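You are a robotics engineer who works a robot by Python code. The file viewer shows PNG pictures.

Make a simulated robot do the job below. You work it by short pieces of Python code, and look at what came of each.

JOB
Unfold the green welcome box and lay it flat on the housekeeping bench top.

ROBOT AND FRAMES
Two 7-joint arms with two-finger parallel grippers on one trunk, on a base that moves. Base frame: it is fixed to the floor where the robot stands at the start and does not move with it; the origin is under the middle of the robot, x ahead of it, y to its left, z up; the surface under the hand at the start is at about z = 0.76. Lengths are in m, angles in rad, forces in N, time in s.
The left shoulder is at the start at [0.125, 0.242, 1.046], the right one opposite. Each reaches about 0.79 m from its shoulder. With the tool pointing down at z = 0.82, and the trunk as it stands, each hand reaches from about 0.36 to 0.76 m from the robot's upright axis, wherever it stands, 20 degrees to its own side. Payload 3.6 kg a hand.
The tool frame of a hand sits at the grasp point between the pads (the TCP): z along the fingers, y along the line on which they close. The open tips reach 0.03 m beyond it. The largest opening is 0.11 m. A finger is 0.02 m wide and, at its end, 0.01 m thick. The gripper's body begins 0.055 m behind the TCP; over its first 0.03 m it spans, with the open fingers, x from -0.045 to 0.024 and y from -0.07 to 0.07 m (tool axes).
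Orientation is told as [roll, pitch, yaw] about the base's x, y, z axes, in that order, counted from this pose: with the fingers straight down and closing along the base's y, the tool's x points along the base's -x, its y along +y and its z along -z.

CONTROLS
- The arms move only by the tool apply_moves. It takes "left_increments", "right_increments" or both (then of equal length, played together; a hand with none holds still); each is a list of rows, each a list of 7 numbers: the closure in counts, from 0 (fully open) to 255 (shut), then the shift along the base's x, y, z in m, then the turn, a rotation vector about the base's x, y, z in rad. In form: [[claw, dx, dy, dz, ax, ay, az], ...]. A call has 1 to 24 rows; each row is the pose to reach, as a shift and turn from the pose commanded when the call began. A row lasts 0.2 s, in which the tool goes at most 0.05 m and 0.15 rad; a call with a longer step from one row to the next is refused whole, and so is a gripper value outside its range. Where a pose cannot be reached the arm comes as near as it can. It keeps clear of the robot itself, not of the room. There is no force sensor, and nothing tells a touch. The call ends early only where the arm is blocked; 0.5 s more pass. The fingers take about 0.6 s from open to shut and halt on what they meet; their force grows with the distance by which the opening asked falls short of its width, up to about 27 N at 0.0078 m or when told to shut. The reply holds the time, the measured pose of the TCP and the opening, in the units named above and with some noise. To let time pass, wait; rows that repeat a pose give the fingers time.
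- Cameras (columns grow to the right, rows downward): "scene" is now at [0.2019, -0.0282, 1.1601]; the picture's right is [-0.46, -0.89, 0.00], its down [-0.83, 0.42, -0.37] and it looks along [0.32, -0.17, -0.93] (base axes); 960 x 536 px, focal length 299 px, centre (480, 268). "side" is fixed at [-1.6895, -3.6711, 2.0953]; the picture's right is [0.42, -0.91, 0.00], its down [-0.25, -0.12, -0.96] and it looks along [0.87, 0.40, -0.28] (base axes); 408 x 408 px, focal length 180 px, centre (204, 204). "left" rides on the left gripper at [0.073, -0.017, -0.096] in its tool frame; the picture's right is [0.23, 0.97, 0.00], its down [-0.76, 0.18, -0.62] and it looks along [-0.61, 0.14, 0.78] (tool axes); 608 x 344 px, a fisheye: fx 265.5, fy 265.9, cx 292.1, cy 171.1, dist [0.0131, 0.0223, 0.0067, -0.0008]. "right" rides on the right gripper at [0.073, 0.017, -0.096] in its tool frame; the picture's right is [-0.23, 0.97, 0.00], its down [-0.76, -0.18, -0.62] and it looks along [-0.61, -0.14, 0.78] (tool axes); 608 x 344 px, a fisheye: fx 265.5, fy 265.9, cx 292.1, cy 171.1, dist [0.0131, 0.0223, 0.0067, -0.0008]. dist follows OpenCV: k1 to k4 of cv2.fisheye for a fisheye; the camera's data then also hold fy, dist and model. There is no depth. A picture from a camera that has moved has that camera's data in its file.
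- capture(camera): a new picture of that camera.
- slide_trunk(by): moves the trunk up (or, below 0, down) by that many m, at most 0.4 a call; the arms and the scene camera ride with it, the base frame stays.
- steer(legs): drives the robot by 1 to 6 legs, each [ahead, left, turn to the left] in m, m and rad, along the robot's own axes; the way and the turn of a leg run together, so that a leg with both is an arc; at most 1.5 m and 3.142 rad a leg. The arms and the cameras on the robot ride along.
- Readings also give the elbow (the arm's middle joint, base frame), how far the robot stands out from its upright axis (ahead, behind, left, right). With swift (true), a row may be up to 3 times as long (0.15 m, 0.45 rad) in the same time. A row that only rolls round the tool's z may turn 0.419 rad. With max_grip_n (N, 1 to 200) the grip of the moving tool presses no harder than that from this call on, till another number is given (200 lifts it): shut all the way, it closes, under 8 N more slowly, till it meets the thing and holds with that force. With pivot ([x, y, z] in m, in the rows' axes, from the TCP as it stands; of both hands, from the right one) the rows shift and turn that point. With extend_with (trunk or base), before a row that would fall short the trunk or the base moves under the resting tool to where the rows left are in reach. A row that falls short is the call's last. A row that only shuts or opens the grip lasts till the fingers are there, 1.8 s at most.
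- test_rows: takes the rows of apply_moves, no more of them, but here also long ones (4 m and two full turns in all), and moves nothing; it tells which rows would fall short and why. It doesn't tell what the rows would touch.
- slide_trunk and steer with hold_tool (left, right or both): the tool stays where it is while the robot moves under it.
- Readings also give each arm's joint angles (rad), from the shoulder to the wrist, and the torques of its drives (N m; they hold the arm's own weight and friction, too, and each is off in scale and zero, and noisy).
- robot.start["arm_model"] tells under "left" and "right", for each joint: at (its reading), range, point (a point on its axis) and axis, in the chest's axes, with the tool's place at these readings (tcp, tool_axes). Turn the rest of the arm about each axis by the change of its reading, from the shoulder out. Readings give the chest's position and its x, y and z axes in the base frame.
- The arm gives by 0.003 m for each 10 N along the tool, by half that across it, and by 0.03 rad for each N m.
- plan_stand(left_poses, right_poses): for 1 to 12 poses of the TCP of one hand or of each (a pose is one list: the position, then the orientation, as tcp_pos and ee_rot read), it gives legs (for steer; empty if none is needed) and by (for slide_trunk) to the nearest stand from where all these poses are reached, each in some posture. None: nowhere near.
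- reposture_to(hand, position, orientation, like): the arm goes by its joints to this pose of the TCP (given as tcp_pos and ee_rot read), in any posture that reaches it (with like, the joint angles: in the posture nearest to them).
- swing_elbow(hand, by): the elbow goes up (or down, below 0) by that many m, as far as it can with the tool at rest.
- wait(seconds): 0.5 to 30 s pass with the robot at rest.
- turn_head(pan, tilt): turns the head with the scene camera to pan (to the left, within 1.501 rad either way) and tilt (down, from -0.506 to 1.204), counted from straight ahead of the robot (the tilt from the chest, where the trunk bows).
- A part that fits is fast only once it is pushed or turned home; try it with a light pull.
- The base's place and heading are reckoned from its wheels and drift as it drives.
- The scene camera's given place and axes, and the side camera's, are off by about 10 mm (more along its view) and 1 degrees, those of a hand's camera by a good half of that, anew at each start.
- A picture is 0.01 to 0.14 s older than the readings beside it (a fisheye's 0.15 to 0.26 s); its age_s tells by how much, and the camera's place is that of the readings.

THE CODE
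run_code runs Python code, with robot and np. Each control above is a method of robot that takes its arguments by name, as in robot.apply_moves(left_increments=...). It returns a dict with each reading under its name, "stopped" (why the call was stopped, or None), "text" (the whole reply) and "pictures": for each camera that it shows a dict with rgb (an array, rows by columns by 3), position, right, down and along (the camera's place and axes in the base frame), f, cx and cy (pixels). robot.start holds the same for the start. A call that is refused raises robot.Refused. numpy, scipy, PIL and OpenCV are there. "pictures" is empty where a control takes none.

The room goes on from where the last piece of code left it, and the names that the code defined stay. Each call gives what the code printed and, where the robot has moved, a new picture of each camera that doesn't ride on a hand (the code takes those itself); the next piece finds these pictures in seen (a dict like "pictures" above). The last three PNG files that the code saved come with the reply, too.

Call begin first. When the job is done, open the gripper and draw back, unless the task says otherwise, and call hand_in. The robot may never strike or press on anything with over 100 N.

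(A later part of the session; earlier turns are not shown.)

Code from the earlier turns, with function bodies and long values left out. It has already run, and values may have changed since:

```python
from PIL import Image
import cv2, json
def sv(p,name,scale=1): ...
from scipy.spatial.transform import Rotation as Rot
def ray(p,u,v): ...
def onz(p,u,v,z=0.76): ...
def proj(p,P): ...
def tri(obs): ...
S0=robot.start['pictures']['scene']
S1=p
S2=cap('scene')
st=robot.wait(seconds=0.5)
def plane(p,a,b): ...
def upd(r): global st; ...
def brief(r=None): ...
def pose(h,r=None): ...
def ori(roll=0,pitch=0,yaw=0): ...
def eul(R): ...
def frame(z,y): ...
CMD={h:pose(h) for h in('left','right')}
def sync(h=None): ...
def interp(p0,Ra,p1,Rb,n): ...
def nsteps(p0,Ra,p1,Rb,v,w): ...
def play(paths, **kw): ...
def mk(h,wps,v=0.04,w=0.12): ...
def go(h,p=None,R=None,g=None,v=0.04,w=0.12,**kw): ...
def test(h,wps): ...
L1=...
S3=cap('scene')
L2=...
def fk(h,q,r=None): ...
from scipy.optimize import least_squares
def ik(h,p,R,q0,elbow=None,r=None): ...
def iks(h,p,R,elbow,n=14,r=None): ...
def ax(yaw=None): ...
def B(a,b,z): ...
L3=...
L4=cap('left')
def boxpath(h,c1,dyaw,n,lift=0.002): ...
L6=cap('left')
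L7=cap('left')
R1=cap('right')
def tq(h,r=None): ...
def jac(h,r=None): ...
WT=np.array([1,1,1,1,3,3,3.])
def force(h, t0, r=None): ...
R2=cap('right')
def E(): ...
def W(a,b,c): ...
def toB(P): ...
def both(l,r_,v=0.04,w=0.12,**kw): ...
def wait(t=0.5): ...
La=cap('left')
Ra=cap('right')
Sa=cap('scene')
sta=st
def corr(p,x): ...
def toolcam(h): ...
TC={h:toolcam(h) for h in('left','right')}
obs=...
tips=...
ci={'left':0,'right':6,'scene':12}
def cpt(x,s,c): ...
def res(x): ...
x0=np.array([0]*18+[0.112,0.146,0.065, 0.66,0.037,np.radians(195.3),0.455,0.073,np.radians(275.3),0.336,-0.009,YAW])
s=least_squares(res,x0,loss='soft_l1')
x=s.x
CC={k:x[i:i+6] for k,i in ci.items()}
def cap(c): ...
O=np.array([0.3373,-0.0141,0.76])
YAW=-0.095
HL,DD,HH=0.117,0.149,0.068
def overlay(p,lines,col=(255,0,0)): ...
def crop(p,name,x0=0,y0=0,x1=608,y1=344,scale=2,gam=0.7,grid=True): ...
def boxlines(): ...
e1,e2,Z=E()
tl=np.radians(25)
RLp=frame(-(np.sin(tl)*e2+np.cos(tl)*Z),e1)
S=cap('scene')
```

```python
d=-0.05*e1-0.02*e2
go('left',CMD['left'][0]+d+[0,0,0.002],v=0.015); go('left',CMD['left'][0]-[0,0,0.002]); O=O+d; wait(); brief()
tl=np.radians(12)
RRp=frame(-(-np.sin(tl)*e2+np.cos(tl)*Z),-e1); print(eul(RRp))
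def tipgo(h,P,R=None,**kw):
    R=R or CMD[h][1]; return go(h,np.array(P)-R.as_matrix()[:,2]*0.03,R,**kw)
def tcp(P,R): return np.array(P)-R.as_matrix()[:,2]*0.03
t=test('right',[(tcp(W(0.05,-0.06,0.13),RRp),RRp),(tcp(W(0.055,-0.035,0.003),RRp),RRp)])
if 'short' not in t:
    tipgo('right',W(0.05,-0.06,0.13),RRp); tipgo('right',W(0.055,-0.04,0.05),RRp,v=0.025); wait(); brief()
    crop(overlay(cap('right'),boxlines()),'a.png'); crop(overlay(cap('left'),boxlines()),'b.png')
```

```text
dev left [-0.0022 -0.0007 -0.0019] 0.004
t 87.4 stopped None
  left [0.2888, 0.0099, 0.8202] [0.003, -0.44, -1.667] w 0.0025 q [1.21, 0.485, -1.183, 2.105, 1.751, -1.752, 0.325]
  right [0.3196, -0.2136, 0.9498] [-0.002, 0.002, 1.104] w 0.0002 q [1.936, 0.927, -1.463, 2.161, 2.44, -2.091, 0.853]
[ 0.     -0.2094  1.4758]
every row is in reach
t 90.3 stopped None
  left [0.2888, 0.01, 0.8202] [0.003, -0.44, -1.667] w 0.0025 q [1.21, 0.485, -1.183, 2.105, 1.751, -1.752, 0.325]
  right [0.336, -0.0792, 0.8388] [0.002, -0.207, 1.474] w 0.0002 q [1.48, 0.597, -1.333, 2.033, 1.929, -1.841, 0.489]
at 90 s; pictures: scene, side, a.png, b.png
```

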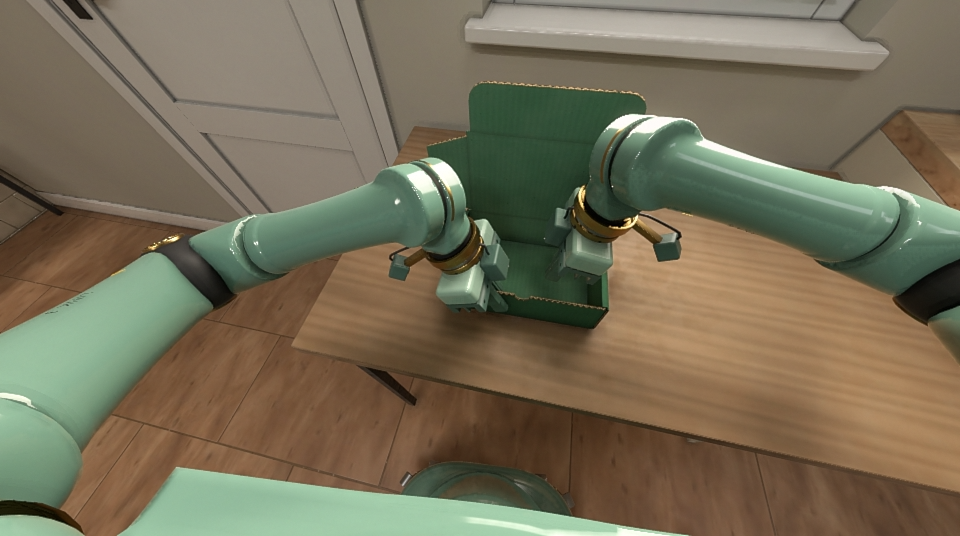

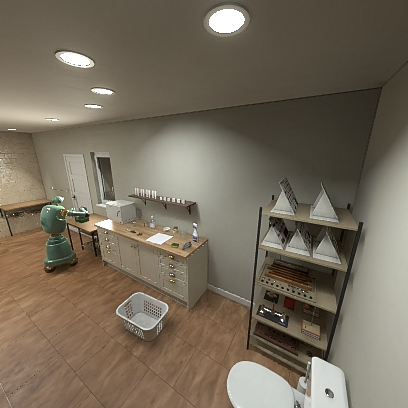

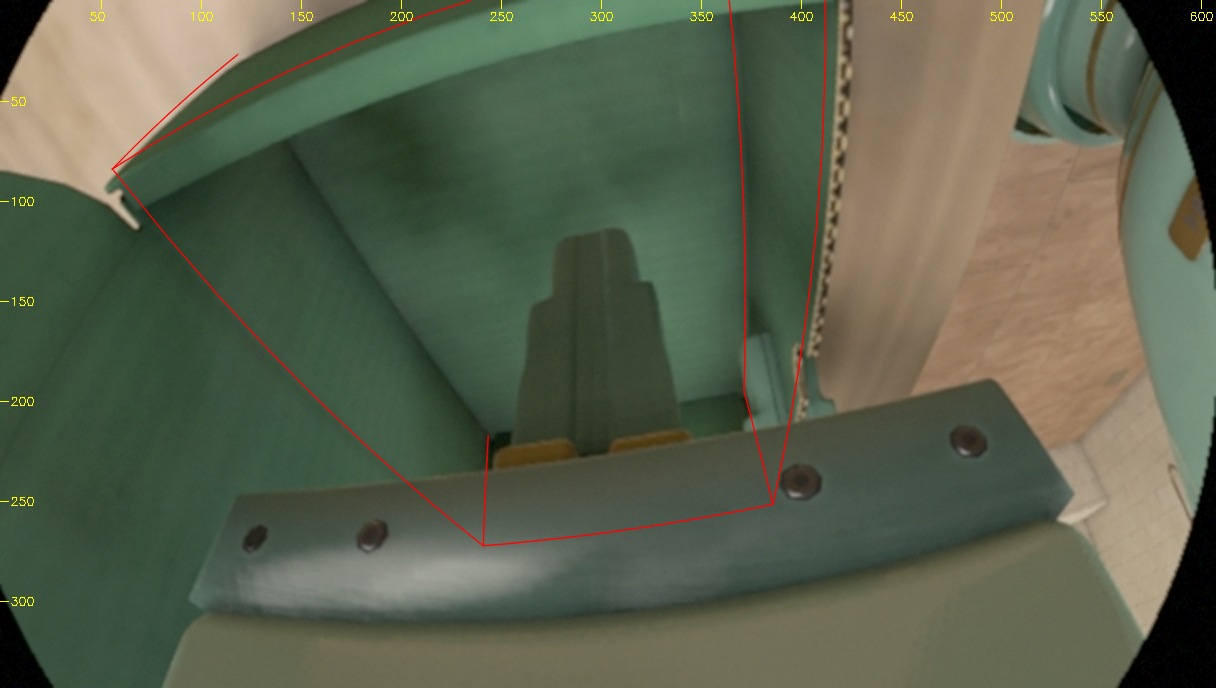

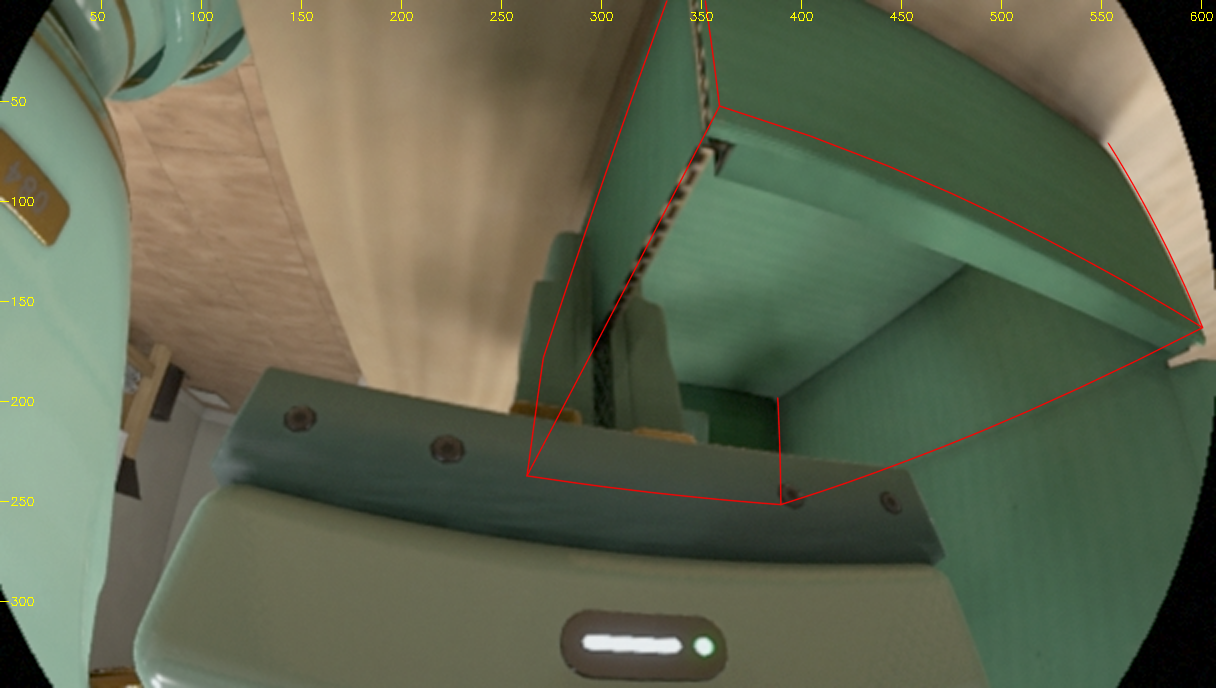

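```python
tipgo('right',W(0.06,-0.03,0.012),RRp,v=0.02); wait(); tR0=tq('right'); tL0=tq('left')
for zz in (0.007,0.005,0.003,0.001,-0.001):
    tipgo('right',W(0.06,-0.03,zz),RRp); F=force('right',tR0); print(zz,toB(pose('right')[0]),F)
    if F[2]<-7: break
def about(p,R,c,axis,ang):
    Q=Rot.from_rotvec(np.array(axis)*ang); return c+Q.apply(p-c),Q*R
pL0,RL0=CMD['left']; hinge=W(0.0,0,0.0015)+(pose('left')[0]-pL0)*0
def wrench(h,t0):
    return np.linalg.lstsq(jac(h).T*WT[:,None],(tq(h)-t0)*WT,rcond=None)[0]
def tiltfront(deg):
    p,R=about(pL0,RL0,hinge,-e2,np.radians(deg)); go('left',p,R,w=0.04)
    pm,Rm=pose('left'); print(deg,'meas',round(np.degrees((Rm*RL0.inv()).as_rotvec()@-e2),1),toB(pm)-toB(p),'FL',wrench('left',tL0).round(2),'FR',force('right',tR0))
for dg in (2,4,6): tiltfront(dg)
wait(); crop(cap('right'),'a.png'); crop(cap('left'),'b.png')
```

```text
0.007 [ 0.0595 -0.0362  0.0373] [-0.5  0.3 -1.2]
0.005 [ 0.0599 -0.036   0.0348] [ 0.   0.1 -3.1]
0.003 [ 0.0598 -0.036   0.0346] [-0.7  0.5 -6.5]
  dev right [-0.0004  0.0011  0.0046] 0.005
0.001 [ 0.0595 -0.0351  0.0349] [  3.2   3.1 -12.8]
2 meas 2.2 [-0.0015 -0.0003 -0.0008] FL [-1.84 -1.49  6.98  0.06 -0.04  0.08] FR [  1.6   0.3 -10.3]
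4 meas 4.1 [-0.0013 -0.     -0.0013] FL [-2.56  2.87  6.71 -0.35  0.02  0.05] FR [  2.    0.4 -11.4]
  dev left [-0.0019 -0.0007 -0.0028] 0.009
6 meas 5.6 [-0.0018 -0.0009 -0.0028] FL [-3.75  1.2   4.44 -0.23 -0.49  0.25] FR [  2.   -1.9 -11.6]
at 96 s; pictures: scene, side, a.png, b.png
```

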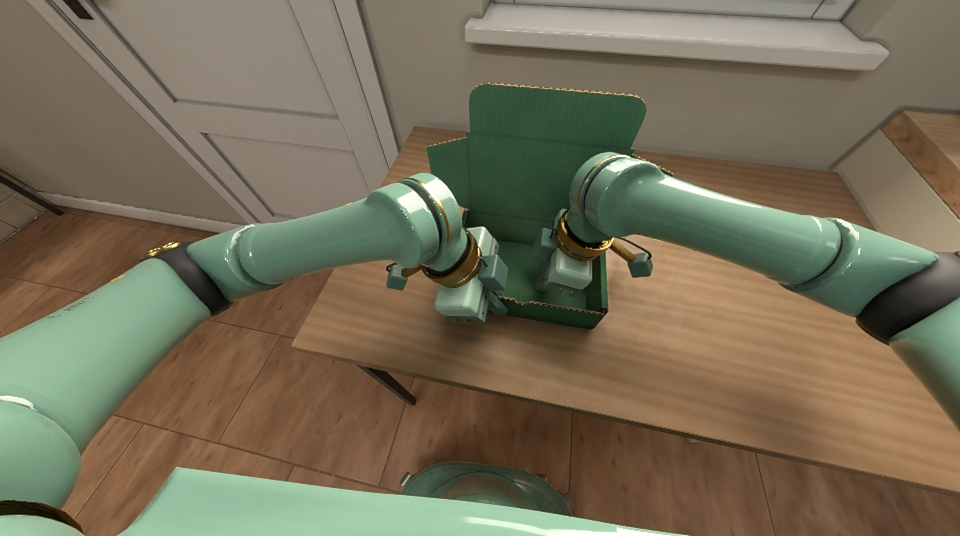

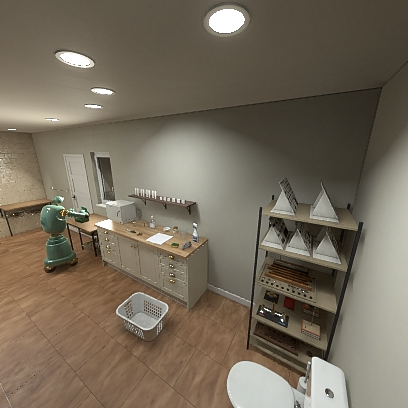

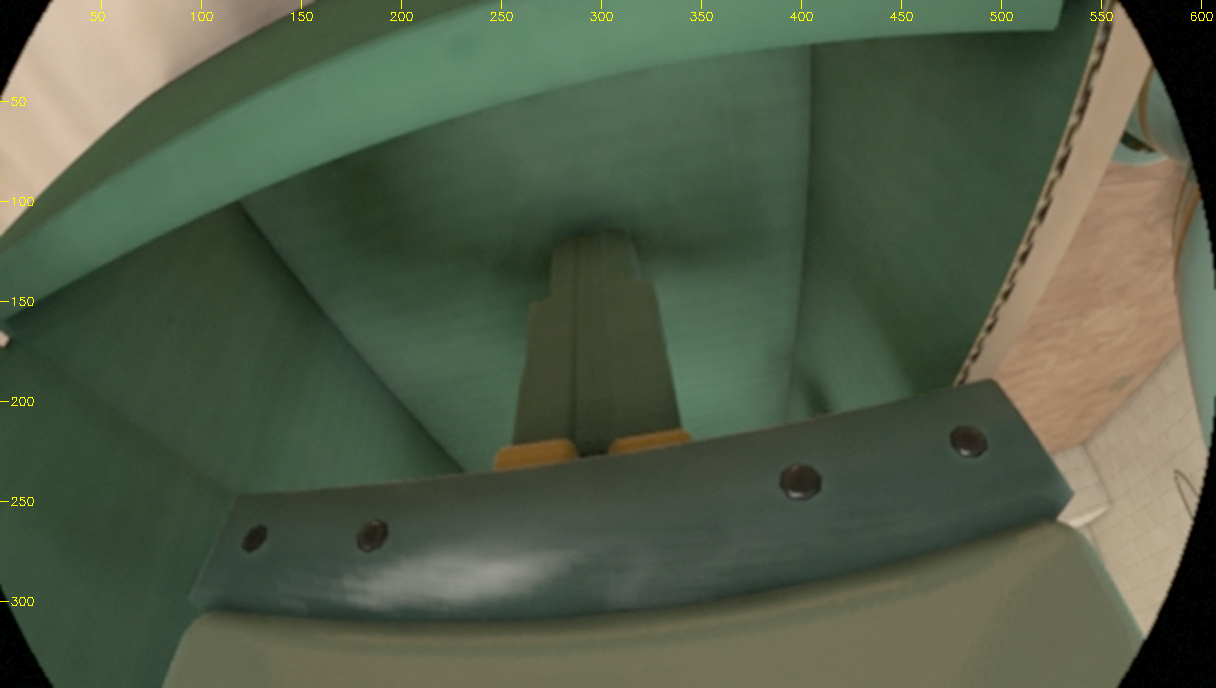

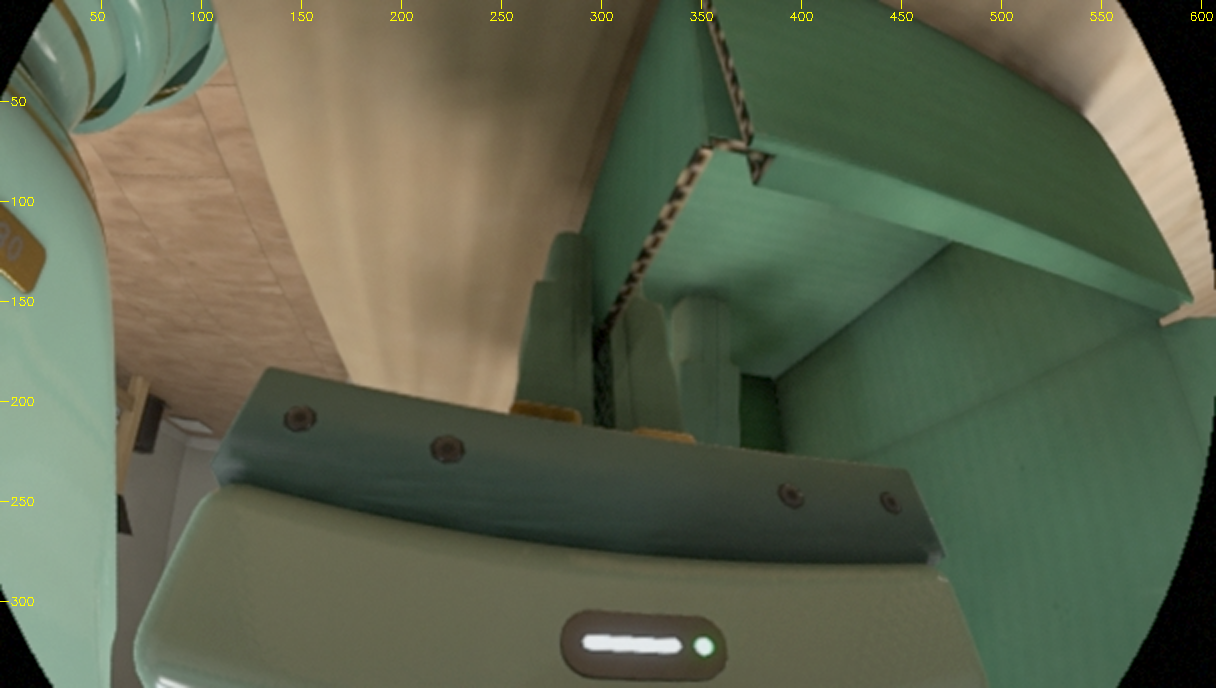

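```python
for dg in (8,10,12): tiltfront(dg)
wait(); crop(cap('right'),'a.png'); crop(cap('left'),'b.png'); crop(cap('scene'),'c.png',400,180,680,350,4)
```

```text
dev left [-0.0028 -0.0004 -0.0029] 0.012
8 meas 7.4 [-0.0028 -0.0007 -0.0029] FL [-5.22  3.48  4.68 -0.34 -0.95  0.16] FR [  3.6  -1.9 -12.1]
  dev left [-0.0016 -0.0008 -0.003 ] 0.018
10 meas 9.0 [-0.0016 -0.001  -0.003 ] FL [-5.23  4.54  2.3  -0.87 -1.2   0.12] FR [  4.3  -2.7 -12.8]
  dev left [-0.0026 -0.001  -0.0025] 0.019
12 meas 10.9 [-0.0025 -0.0012 -0.0025] FL [-5.11  7.29  3.53 -1.03 -1.07  0.02] FR [  5.8  -2.8 -14.4]
at 99 s; pictures: scene, side, a.png, b.png, c.png
```

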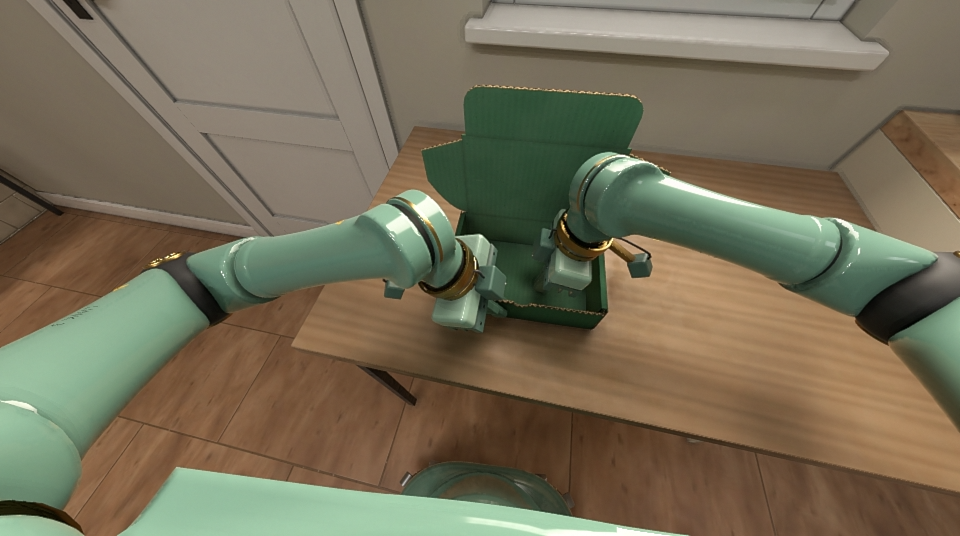

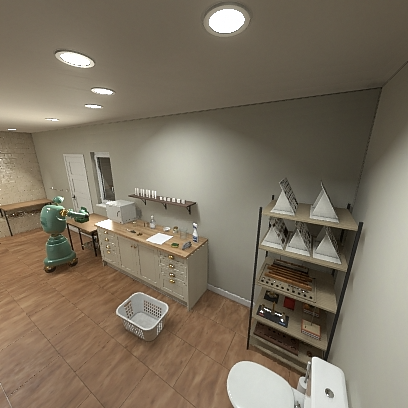

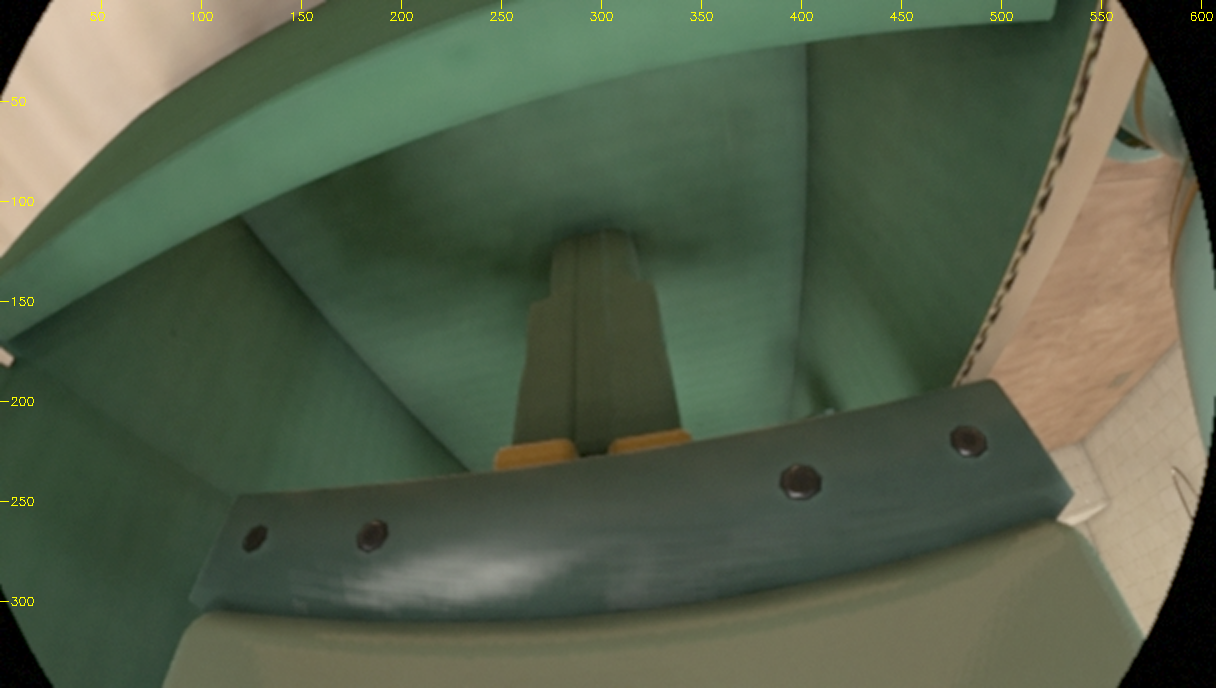

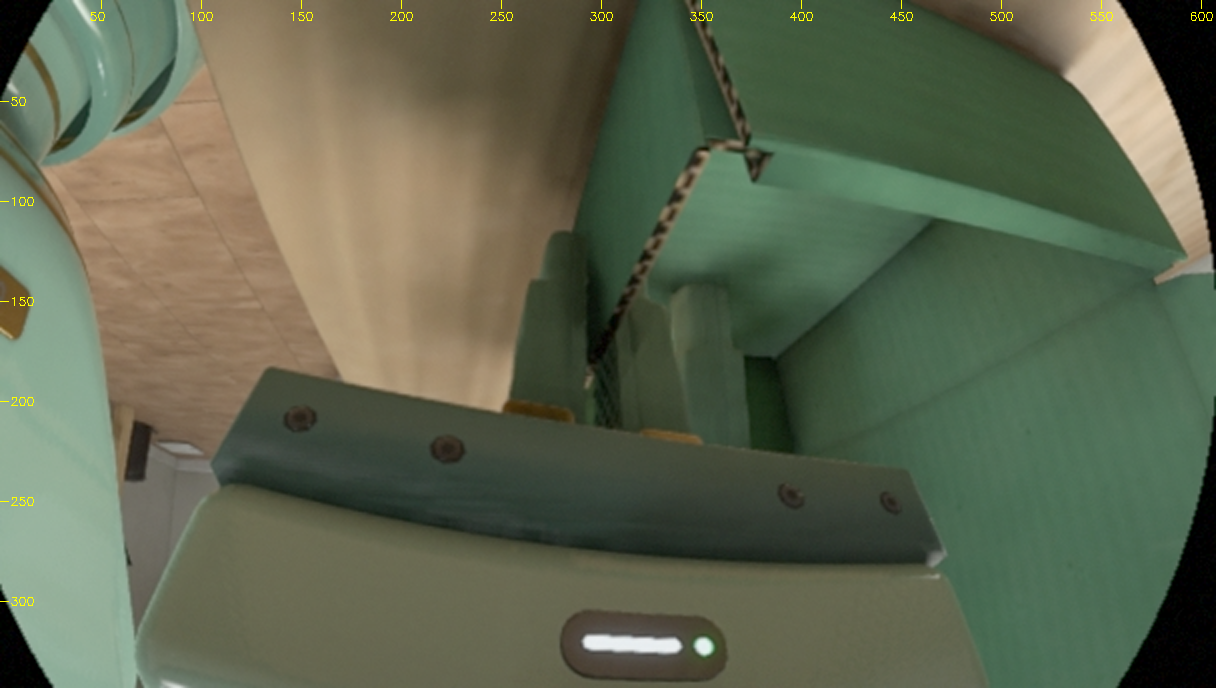

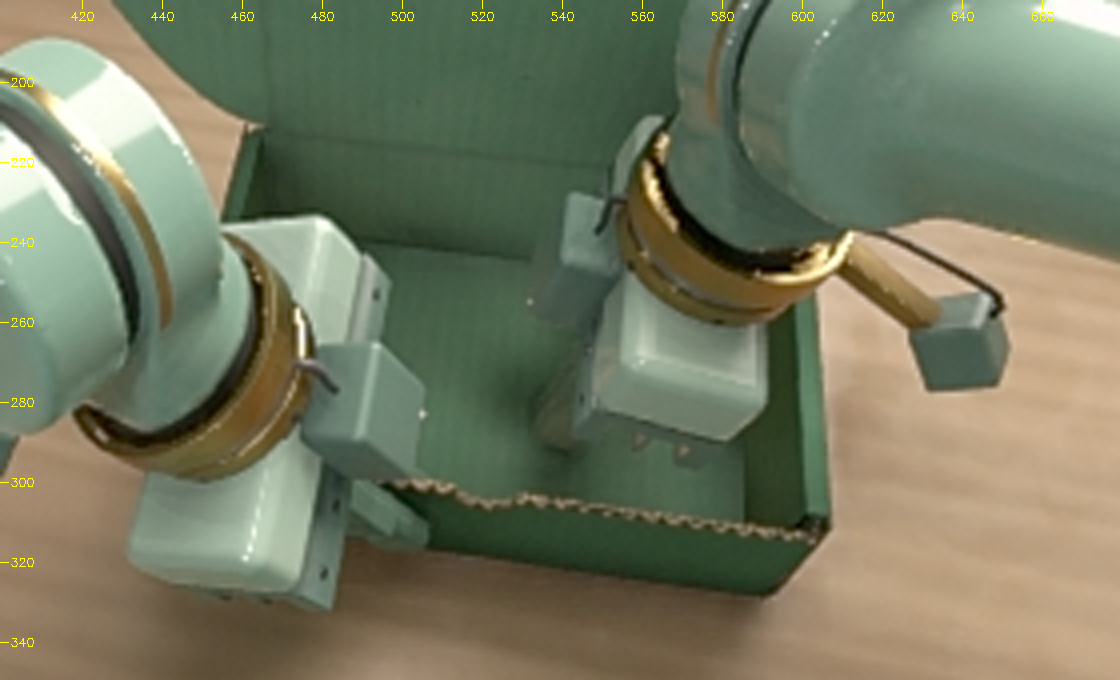

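```python
print(st['left_grip_width'])
Rl=cap('right'); Ll=cap('left')
tiltfront(7); wait(); Rm_=cap('right'); Lm=cap('left'); print(st['left_grip_width'])
tiltfront(3); wait(); Ru=cap('right'); Lu=cap('left'); print(st['left_grip_width'])
Image.fromarray(np.vstack([crop(p,None,200,0,608,110,3,0.6) for p in (Rl,Rm_,Ru)])).save('a.png')
Image.fromarray(np.hstack([crop(p,None,330,20,420,130,6,0.6) for p in (Ll,Lm,Lu)])).save('b.png')
```

```text
0.0053
7 meas 6.3 [-0.0016 -0.0001 -0.002 ] FL [-4.91  5.76  2.25 -1.09 -1.09  0.23] FR [  1.8  -2.3 -11.8]
0.003
  dev left [-0.003   0.001  -0.0029] 0.012
3 meas 3.6 [-0.003   0.0007 -0.0029] FL [ 0.96 -0.31  4.39  0.34  0.08  0.03] FR [ -1.4  -3.5 -10.3]
0.0027
at 102 s; pictures: scene, side, a.png, b.png
```

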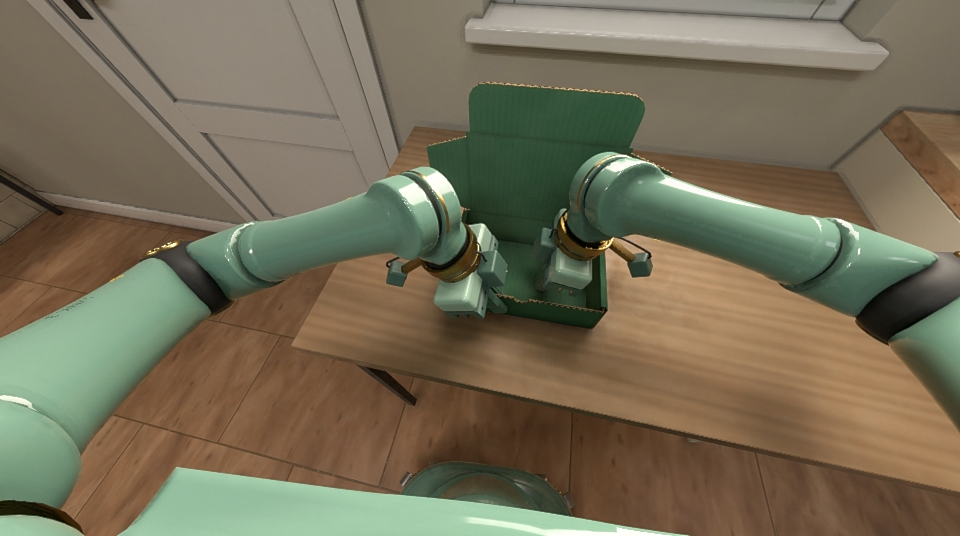

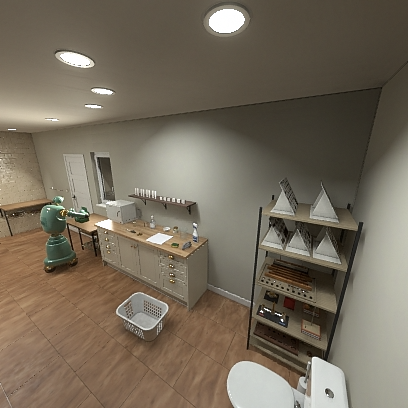

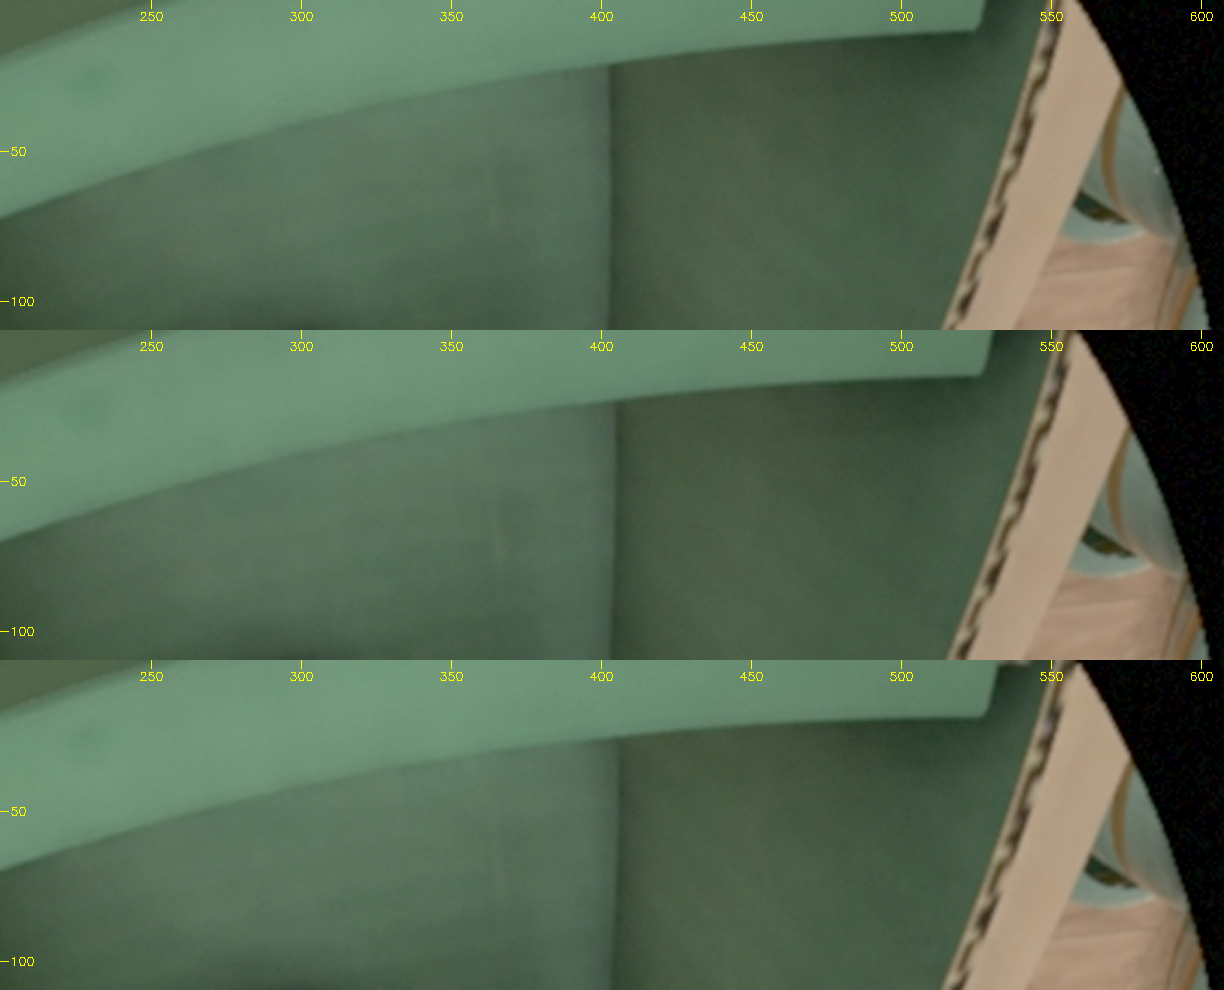

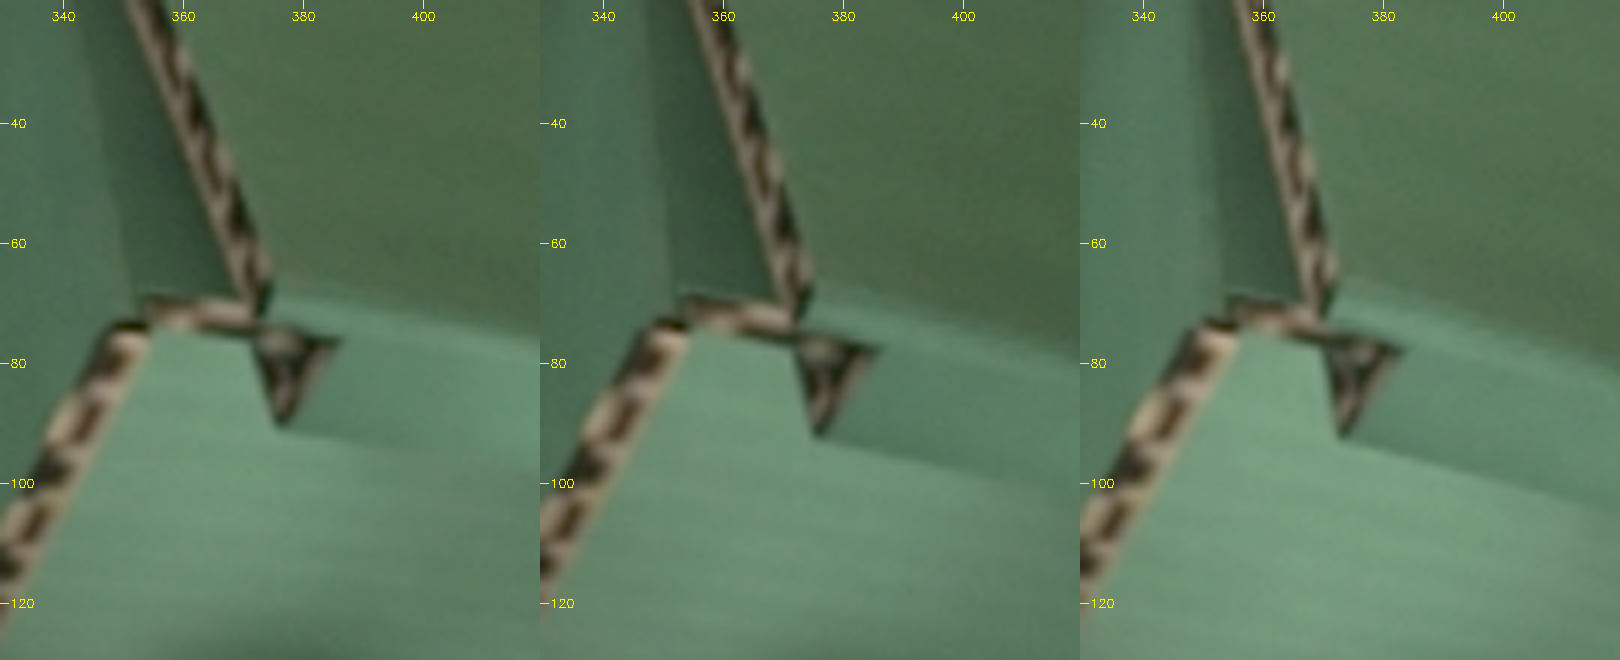

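```python
tiltfront(1); go('left',g=170); p,R=CMD['left']; go('left',p-R.as_matrix()[:,2]*0.075); wait()
RLs=ori(0,0,YAW)
tipgo('left',W(0.0,0.1125,0.11),RLs,g=255,max_grip_n=200); wait()
Lx=cap('left'); crop(overlay(Lx,boxlines()),'a.png'); crop(overlay(cap('scene'),boxlines()),'b.png',400,180,680,350,4)
tipgo('left',W(0.05,0.1125,0.10)); tipgo('left',W(0.05,0.1125,0.078),v=0.015); wait(); tL0=tq('left')
for zz in np.arange(0.074,0.06,-0.0015):
    tipgo('left',W(0.05,0.1125,zz)); F=force('left',tL0); print(round(zz,4),toB(pose('left')[0])-[0,0,0.0296],F)
    if F[2]<-5: break
tipgo('left',W(0.05,0.1125,0.08)); print(force('right',tR0))
```

```text
dev left [-0.0031  0.0019 -0.0006] 0.013
1 meas 1.6 [-0.0032  0.0016 -0.0006] FL [-0.24  0.38  3.39 -0.14 -0.24  0.28] FR [ -1.7  -2.9 -11.3]
  dev left [-0.0023  0.0022 -0.0009] 0.007
  dev left [-0.0014  0.0034 -0.0008] 0.006
0.074 [0.05   0.1138 0.0737] [ 0.4 -0.3 -1. ]
0.0725 [0.05   0.1127 0.0724] [-0.4  0.9  0.2]
0.071 [0.05   0.1127 0.0724] [-1.7  0.2 -4.4]
0.0695 [0.0499 0.1127 0.0723] [-0.7 -1.  -9.2]
[-1.3 -2.  -9.4]
at 113 s; pictures: scene, side, a.png, b.png
```

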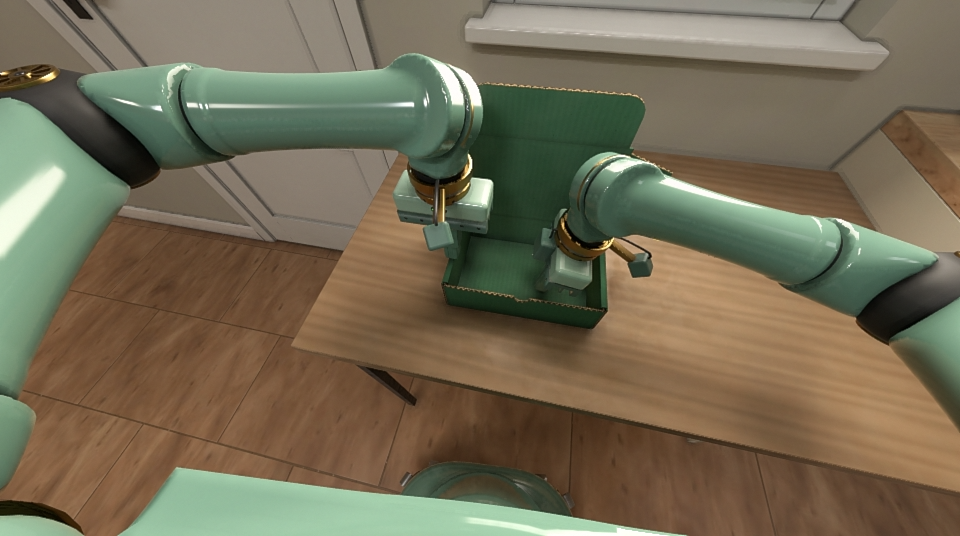

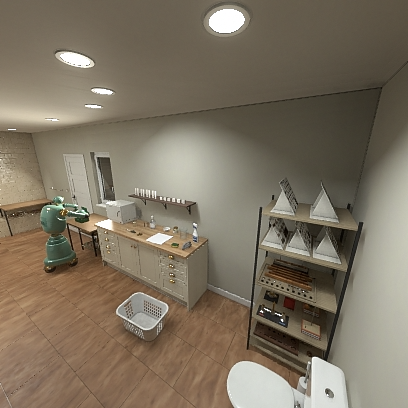

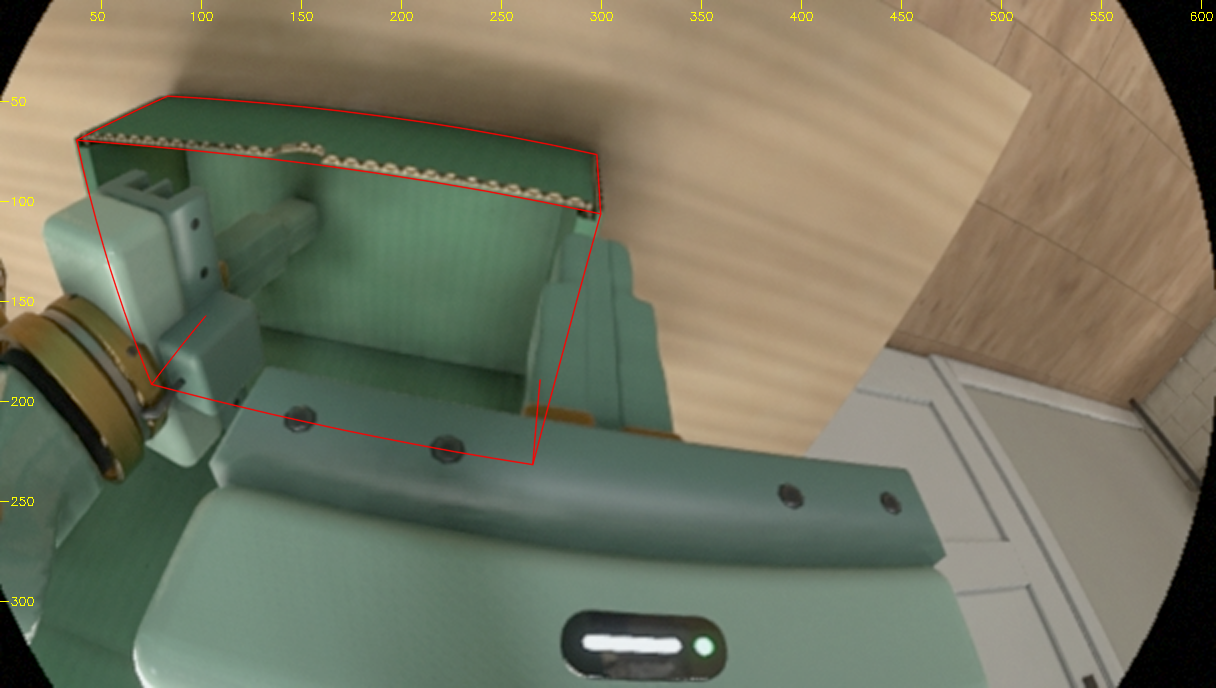

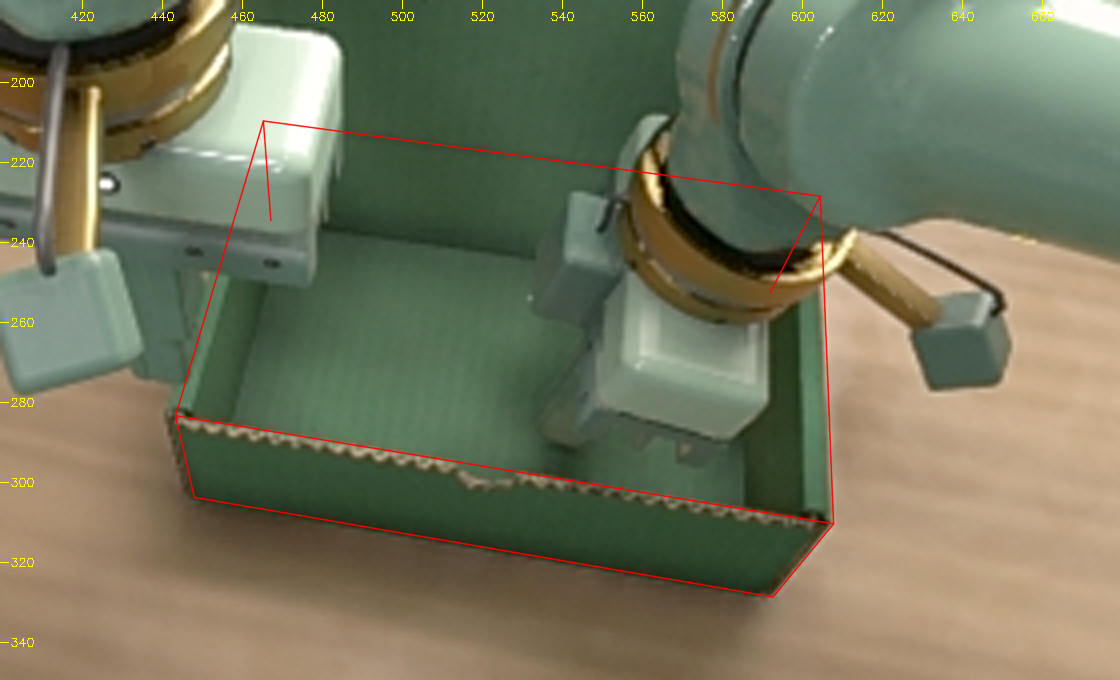

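```python
HH=0.0724
go('left',g=190); tipgo('left',W(0.055,0.1135,0.0665),v=0.01); wait(); tL0=tq('left')
go('left',g=255,max_grip_n=22); wait(); print(toB(pose('left')[0])-[0,0,0.0296],st['left_grip_width'],force('left',tL0))
pT,RT=CMD['left']; piv=W(0.055,0.117,0.069); ims=[cap('left')]; ims2=[cap('scene')]
def twist(deg,dz=0):
    p,R=about(pT,RT,piv,-e1,np.radians(deg)); go('left',p+[0,0,dz],R,w=0.04)
    print(deg,toB(pose('left')[0])-toB(p),'w',st['left_grip_width'],'FL',force('left',tL0),'FR',force('right',tR0))
for dg in (5,10,15): 
    twist(dg)
wait(); ims.append(cap('left')); ims2.append(cap('scene'))
Image.fromarray(np.hstack([crop(p,None,230,10,370,190,5,0.6) for p in ims])).save('a.png')
Image.fromarray(np.hstack([crop(p,None,410,200,530,320,6,0.6) for p in ims2])).save('b.png')
```

```text
[0.0539 0.1147 0.0649] 0.009 [ 0.4 -1.6 -1.5]
5 [-0.0005  0.001  -0.0007] w 0.009 FL [ 0.7 -3.6  0.1] FR [ -0.1   0.4 -10.5]
10 [-0.0005  0.0013  0.0003] w 0.0092 FL [-0.3 -4.1  0.8] FR [-0.5  0.9 -9.7]
15 [-0.0014  0.0018 -0.0014] w 0.0093 FL [ 0.2 -2.  -2. ] FR [  0.1   1.5 -11.4]
at 120 s; pictures: scene, side, a.png, b.png
```

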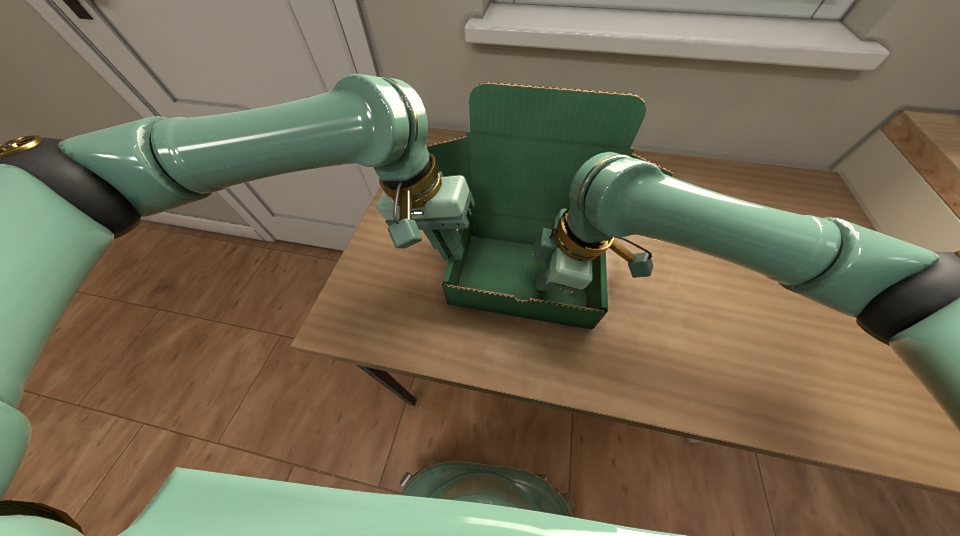

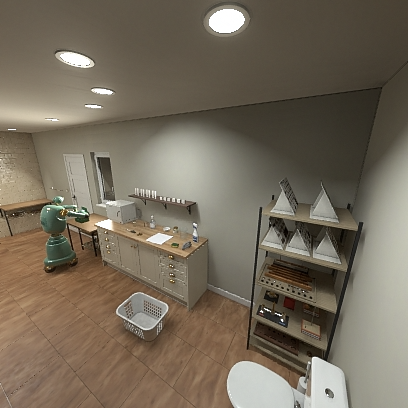

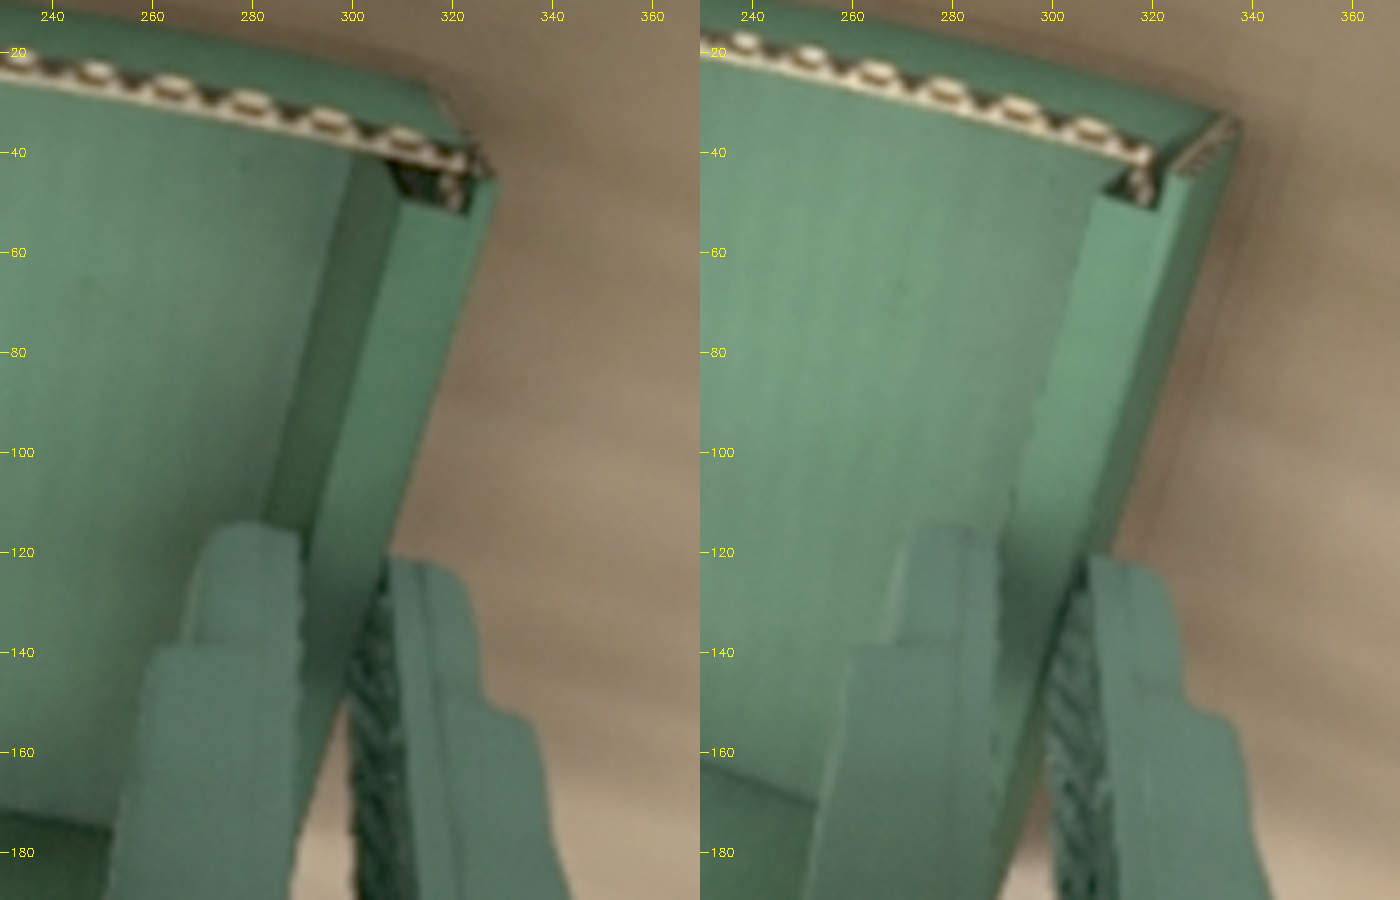

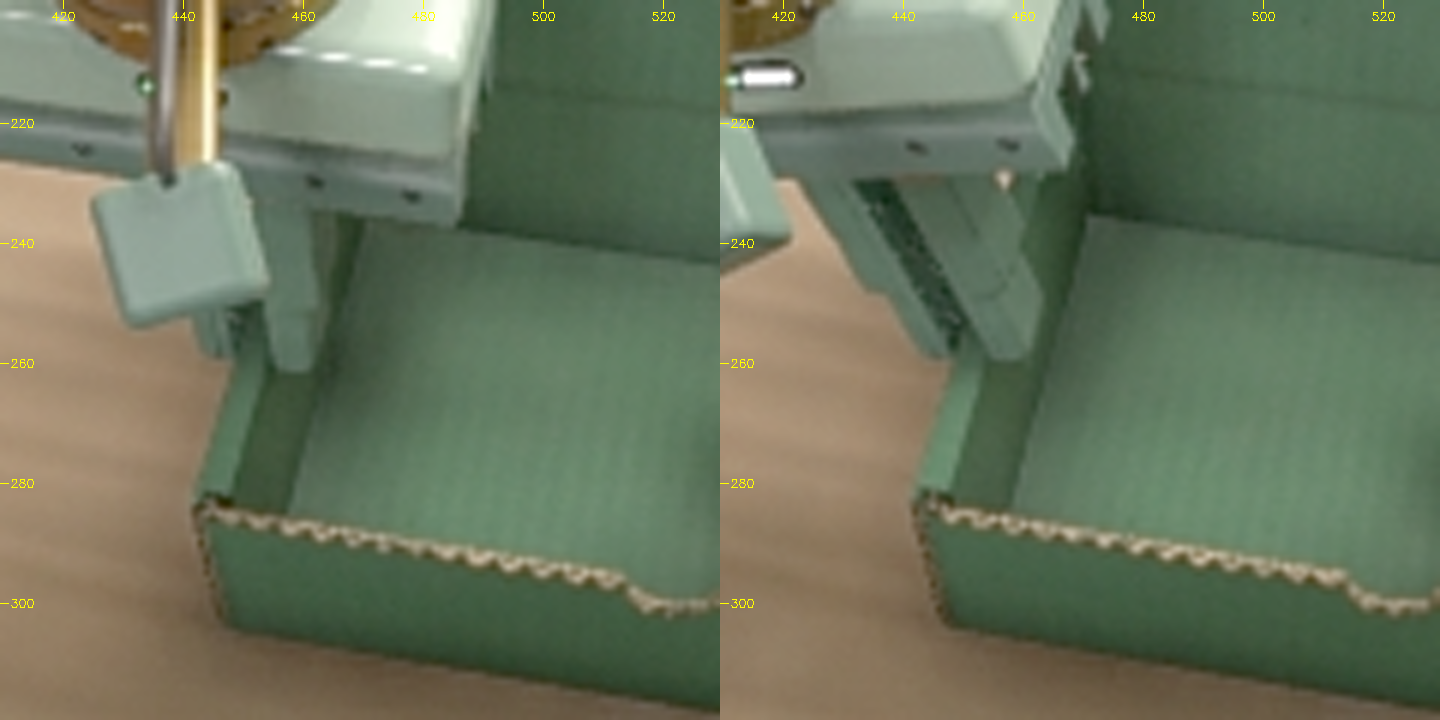

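```python
ims=[];ims2=[]
for dg in (20,25,30,35): 
    twist(dg)
    if dg in(25,35): wait(); ims.append(cap('left')); ims2.append(cap('scene'))
Image.fromarray(np.hstack([crop(p,None,230,10,370,190,5,0.6) for p in ims])).save('a.png')
Image.fromarray(np.hstack([crop(p,None,410,200,530,320,6,0.6) for p in ims2])).save('b.png')
```

```text
20 [-0.0007  0.0019 -0.0013] w 0.0094 FL [-3.  -1.  -1.4] FR [ -0.    0.7 -10.7]
25 [-0.001   0.0011 -0.0006] w 0.0094 FL [-0.5 -1.7 -1.6] FR [ -0.1   1.7 -11.5]
30 [-0.0013 -0.0001 -0.0005] w 0.0093 FL [-3.  -3.4  0.8] FR [-0.2  0.9 -9.9]
35 [-0.0015  0.0013 -0.0007] w 0.0093 FL [-3.4 -2.9  0.3] FR [ 0.   1.3 -9.7]
at 125 s; pictures: scene, side, a.png, b.png
```

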